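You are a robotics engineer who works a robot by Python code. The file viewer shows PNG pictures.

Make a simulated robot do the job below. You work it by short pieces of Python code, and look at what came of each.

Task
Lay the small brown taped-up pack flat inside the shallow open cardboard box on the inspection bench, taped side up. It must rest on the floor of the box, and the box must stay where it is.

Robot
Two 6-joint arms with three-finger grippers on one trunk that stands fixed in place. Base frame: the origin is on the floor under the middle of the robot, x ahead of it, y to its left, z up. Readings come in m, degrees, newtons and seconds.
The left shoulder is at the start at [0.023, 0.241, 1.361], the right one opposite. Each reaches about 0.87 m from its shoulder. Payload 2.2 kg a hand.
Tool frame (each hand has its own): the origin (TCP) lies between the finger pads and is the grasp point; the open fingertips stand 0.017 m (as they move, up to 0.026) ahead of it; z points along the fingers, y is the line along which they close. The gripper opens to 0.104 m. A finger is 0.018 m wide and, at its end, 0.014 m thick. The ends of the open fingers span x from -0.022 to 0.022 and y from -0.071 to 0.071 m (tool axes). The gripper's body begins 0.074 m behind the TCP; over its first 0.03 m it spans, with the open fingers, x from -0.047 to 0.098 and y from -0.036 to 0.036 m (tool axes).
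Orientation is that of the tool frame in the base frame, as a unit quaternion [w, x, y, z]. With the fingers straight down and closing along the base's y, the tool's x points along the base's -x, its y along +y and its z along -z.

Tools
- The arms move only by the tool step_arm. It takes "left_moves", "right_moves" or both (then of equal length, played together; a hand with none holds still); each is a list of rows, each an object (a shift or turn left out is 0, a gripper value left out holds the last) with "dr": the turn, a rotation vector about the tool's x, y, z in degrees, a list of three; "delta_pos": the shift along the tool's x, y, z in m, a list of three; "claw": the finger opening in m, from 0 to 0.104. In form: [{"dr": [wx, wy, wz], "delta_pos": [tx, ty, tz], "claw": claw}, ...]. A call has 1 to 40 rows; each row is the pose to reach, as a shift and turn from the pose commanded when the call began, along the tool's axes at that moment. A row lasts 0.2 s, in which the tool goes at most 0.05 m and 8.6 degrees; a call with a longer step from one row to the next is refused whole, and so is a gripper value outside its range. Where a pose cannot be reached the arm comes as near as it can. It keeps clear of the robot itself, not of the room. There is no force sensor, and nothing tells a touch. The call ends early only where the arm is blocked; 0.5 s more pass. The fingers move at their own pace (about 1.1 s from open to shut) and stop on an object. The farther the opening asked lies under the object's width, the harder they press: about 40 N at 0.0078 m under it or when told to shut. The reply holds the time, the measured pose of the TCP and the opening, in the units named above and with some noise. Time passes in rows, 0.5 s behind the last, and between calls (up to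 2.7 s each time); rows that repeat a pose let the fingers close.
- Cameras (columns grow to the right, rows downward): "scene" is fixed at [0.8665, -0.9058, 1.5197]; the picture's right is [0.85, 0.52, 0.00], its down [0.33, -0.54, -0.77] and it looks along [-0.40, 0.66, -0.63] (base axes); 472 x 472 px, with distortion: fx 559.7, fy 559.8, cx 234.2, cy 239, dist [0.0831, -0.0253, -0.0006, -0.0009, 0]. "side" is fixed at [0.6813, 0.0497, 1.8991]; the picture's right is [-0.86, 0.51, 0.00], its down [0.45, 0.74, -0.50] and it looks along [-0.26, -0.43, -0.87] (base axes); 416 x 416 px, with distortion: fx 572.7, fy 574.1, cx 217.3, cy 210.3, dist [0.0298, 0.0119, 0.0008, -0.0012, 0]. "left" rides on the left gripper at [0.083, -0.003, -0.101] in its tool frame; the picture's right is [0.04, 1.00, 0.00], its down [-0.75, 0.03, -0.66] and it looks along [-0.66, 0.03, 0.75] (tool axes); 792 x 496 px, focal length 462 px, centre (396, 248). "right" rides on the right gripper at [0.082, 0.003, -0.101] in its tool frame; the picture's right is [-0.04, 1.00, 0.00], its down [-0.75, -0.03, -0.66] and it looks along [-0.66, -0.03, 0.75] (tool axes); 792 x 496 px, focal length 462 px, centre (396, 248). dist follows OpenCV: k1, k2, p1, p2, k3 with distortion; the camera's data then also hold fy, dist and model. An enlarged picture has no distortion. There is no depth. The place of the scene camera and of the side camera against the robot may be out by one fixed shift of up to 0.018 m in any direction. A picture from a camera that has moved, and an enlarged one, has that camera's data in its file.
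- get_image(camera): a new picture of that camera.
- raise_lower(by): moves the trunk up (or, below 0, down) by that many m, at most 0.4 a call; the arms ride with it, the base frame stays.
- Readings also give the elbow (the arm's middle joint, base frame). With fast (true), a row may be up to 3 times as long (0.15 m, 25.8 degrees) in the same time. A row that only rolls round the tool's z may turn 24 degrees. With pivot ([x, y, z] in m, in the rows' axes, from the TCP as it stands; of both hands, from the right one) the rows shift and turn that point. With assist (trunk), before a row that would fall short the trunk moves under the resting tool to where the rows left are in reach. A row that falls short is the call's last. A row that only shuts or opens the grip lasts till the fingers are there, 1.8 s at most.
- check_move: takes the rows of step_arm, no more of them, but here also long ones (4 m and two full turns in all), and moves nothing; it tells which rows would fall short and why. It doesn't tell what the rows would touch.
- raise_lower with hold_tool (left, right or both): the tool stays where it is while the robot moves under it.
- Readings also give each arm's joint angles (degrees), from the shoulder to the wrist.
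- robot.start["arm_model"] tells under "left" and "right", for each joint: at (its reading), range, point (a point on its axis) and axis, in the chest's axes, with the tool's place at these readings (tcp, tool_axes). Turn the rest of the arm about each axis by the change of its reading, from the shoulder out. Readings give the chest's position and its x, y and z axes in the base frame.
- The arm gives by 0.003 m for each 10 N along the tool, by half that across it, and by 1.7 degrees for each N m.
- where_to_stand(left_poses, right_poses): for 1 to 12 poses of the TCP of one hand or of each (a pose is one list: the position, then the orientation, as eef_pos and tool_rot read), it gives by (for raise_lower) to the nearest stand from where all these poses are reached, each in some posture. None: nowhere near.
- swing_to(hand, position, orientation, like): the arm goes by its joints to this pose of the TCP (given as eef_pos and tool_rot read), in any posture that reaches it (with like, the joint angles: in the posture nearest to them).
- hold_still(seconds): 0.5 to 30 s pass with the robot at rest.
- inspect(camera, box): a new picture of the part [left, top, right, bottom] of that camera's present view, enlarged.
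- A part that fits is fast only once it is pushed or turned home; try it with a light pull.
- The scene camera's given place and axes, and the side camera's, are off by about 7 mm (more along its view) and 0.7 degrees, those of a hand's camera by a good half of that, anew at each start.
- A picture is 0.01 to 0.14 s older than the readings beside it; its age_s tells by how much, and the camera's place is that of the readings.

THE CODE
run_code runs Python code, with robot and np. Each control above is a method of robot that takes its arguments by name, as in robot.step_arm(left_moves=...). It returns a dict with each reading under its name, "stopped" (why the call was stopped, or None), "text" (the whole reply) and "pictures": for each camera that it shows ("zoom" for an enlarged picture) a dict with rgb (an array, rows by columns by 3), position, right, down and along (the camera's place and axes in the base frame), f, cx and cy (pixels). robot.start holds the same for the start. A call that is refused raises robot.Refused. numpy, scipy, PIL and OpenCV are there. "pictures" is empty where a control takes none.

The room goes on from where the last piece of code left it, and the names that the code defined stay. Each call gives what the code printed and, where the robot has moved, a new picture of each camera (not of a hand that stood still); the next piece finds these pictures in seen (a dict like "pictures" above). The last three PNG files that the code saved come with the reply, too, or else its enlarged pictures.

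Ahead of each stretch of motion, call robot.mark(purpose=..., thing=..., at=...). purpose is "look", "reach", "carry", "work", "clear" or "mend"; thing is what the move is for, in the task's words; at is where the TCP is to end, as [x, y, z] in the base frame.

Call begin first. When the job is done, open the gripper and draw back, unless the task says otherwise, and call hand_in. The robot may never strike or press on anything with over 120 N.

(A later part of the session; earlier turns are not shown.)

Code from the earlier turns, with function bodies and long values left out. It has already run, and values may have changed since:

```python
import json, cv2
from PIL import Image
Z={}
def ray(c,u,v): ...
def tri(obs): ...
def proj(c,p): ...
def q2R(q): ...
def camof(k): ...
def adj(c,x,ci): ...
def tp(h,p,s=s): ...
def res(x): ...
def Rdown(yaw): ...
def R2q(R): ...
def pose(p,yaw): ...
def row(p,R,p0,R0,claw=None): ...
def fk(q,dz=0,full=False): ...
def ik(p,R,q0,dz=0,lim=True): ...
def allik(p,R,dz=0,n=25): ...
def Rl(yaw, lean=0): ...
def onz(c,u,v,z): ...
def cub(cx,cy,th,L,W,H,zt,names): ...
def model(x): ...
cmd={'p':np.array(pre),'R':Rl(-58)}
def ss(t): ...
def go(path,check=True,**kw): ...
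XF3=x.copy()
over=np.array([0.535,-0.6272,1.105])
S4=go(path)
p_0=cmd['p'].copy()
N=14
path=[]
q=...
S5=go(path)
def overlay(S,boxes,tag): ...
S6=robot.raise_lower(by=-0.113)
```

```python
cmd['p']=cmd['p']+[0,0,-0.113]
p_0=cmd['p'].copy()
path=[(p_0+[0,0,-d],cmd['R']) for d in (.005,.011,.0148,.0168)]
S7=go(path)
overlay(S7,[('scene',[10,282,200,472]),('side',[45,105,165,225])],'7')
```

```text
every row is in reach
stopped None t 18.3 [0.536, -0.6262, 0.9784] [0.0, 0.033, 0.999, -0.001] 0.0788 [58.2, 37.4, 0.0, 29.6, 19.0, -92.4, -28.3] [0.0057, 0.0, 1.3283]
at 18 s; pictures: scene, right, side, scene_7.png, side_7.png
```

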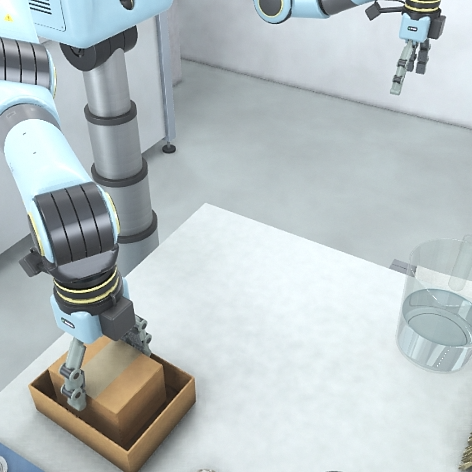

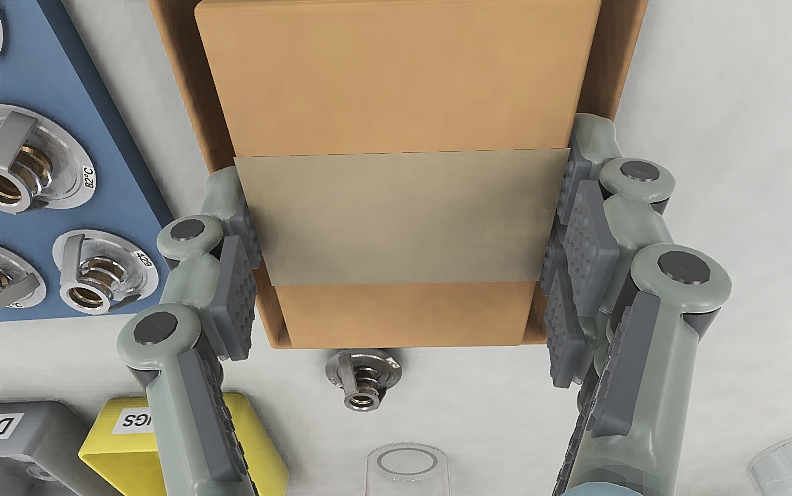

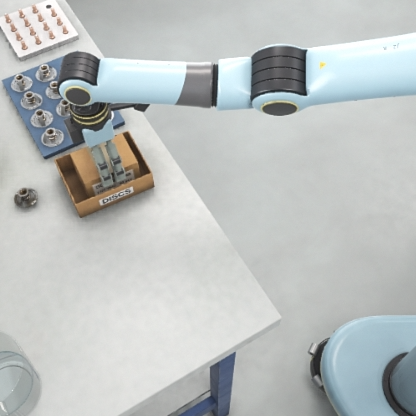

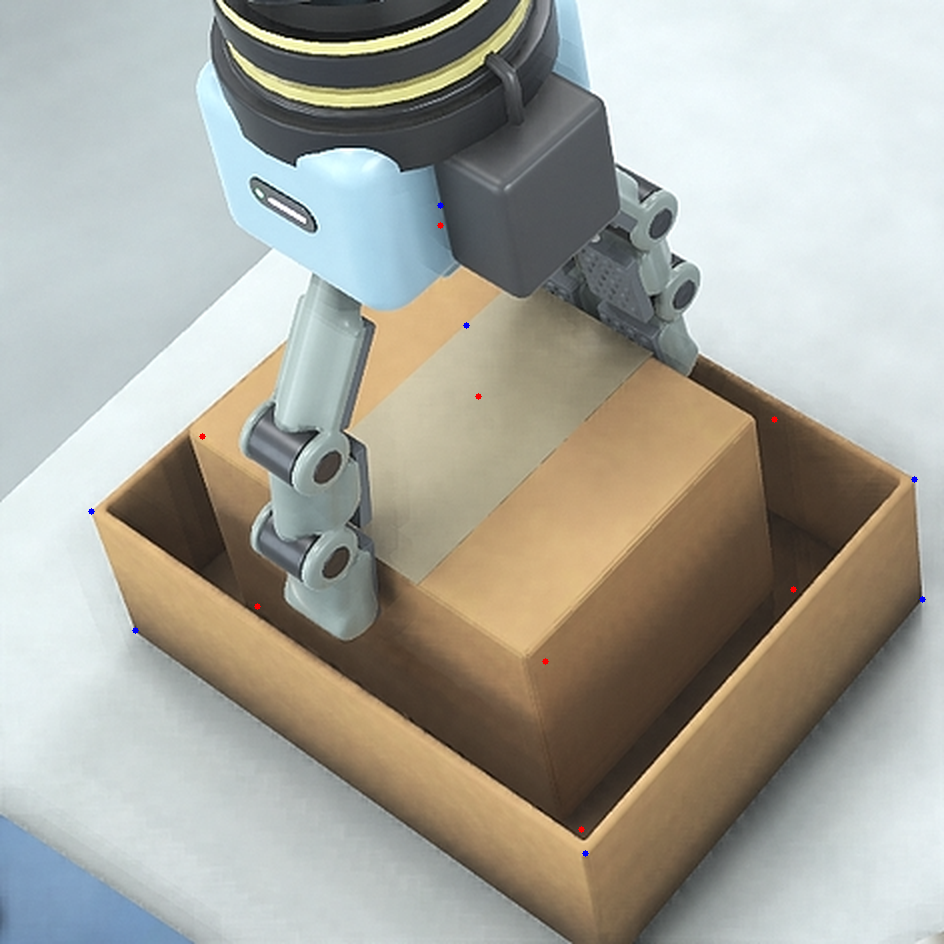

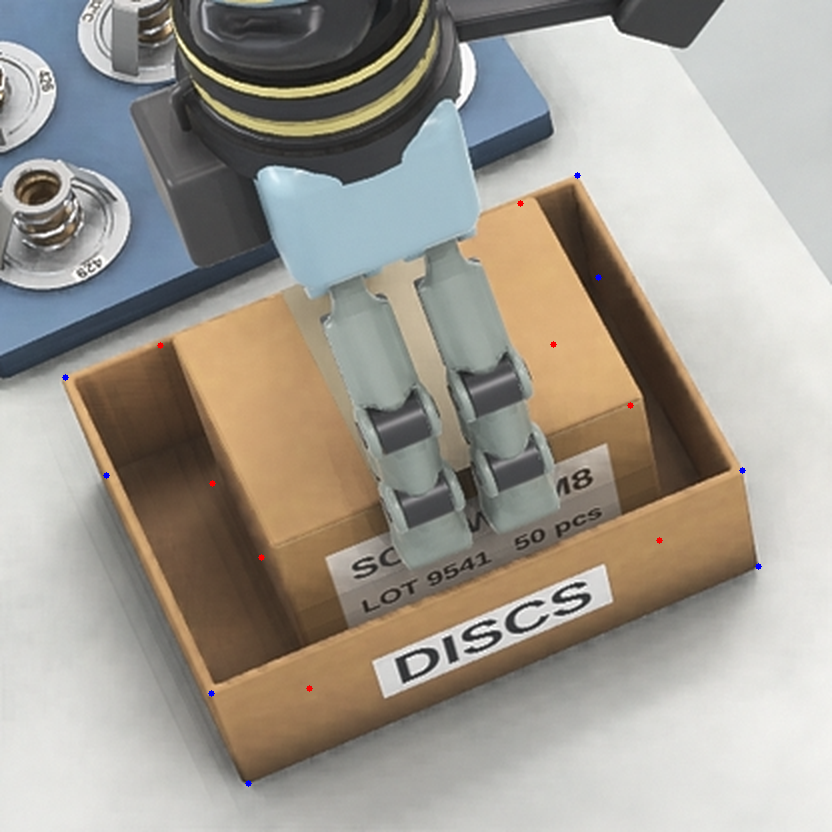

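```python
p_0=cmd['p'].copy();R=cmd['R']
end=p_0+[0,0,.105]
robot.mark(purpose='clear',thing='small brown taped-up pack',at=[float(a) for a in end])
path=[(p_0,R,.096)]+[(p_0+[0,0,d],R,.104) for d in (.007,.022,.045,.072,.094,.105)]
S8=go(path)
for cam,b in [('scene',[10,282,200,472]),('side',[45,105,165,225])]:
    z=robot.inspect(camera=cam,box=b)['pictures']['zoom'];Z[{'scene':'sc_','side':'sd_'}[cam]+'8']=z
    Image.fromarray(z['rgb']).resize((z['rgb'].shape[1]*2,z['rgb'].shape[0]*2),Image.LANCZOS).save(cam+'_8.png')
```

```text
every row is in reach
stopped None t 20.7 [0.5341, -0.6267, 1.0808] [0.0, 0.033, 0.999, -0.002] 0.1039 [62.5, 39.6, 0.0, 40.7, 18.4, -107.1, -26.8] [0.0055, 0.0001, 1.3282]
at 21 s; pictures: scene, right, side, scene_8.png, side_8.png
```

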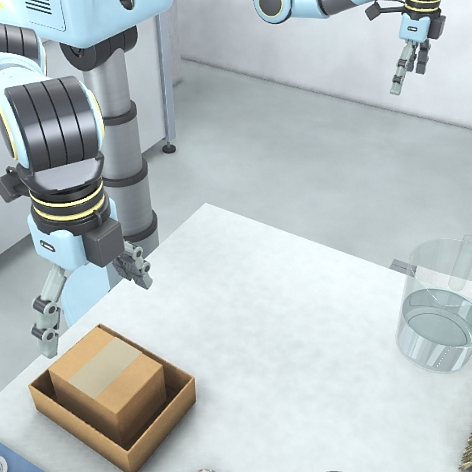

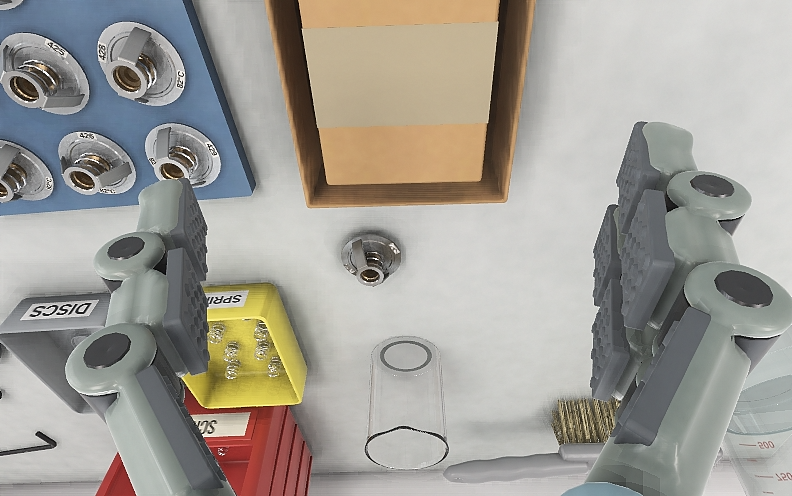

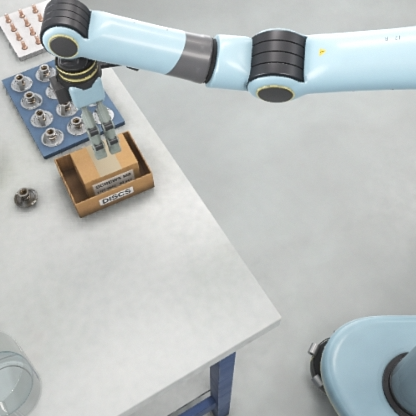

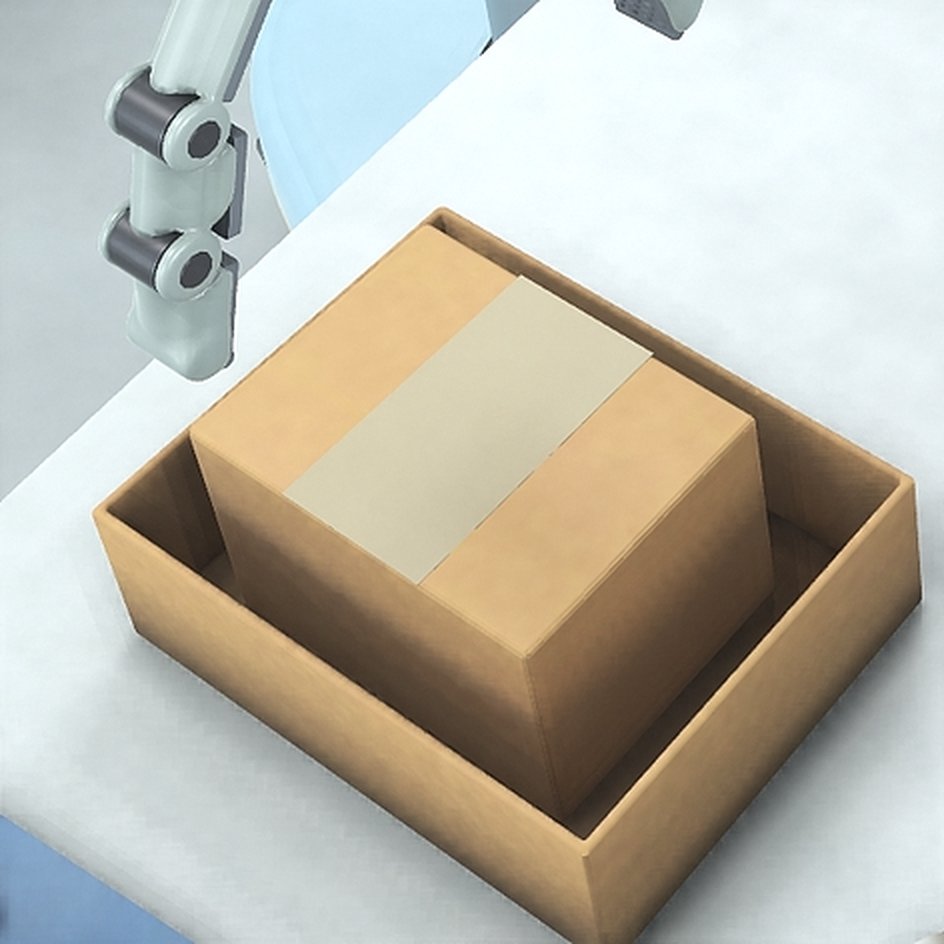

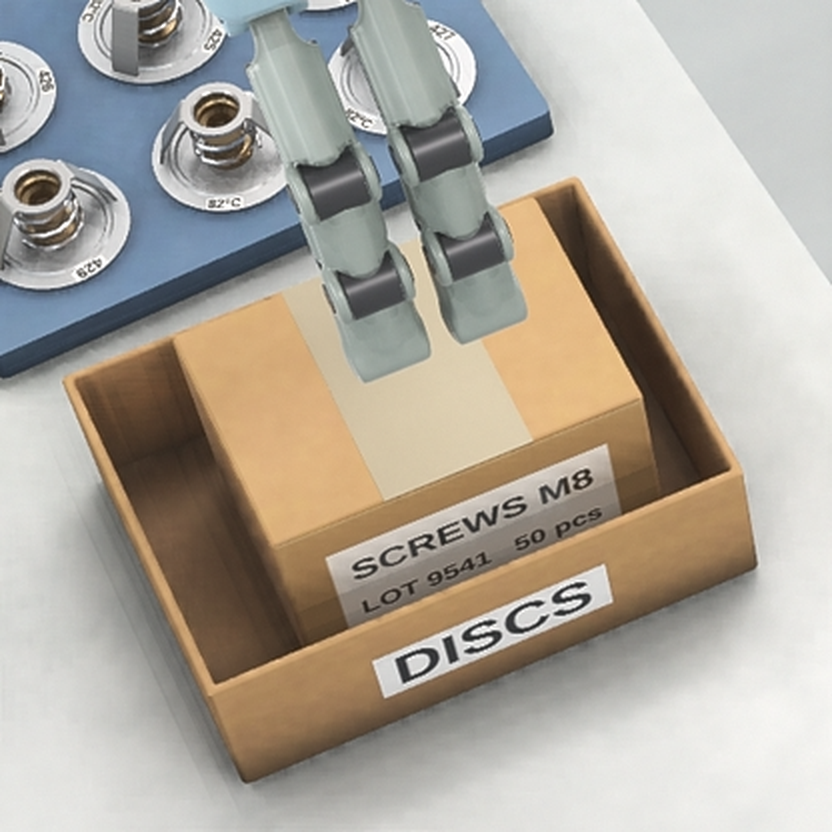

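Request:
hand_in()

```text
Handed in.
```

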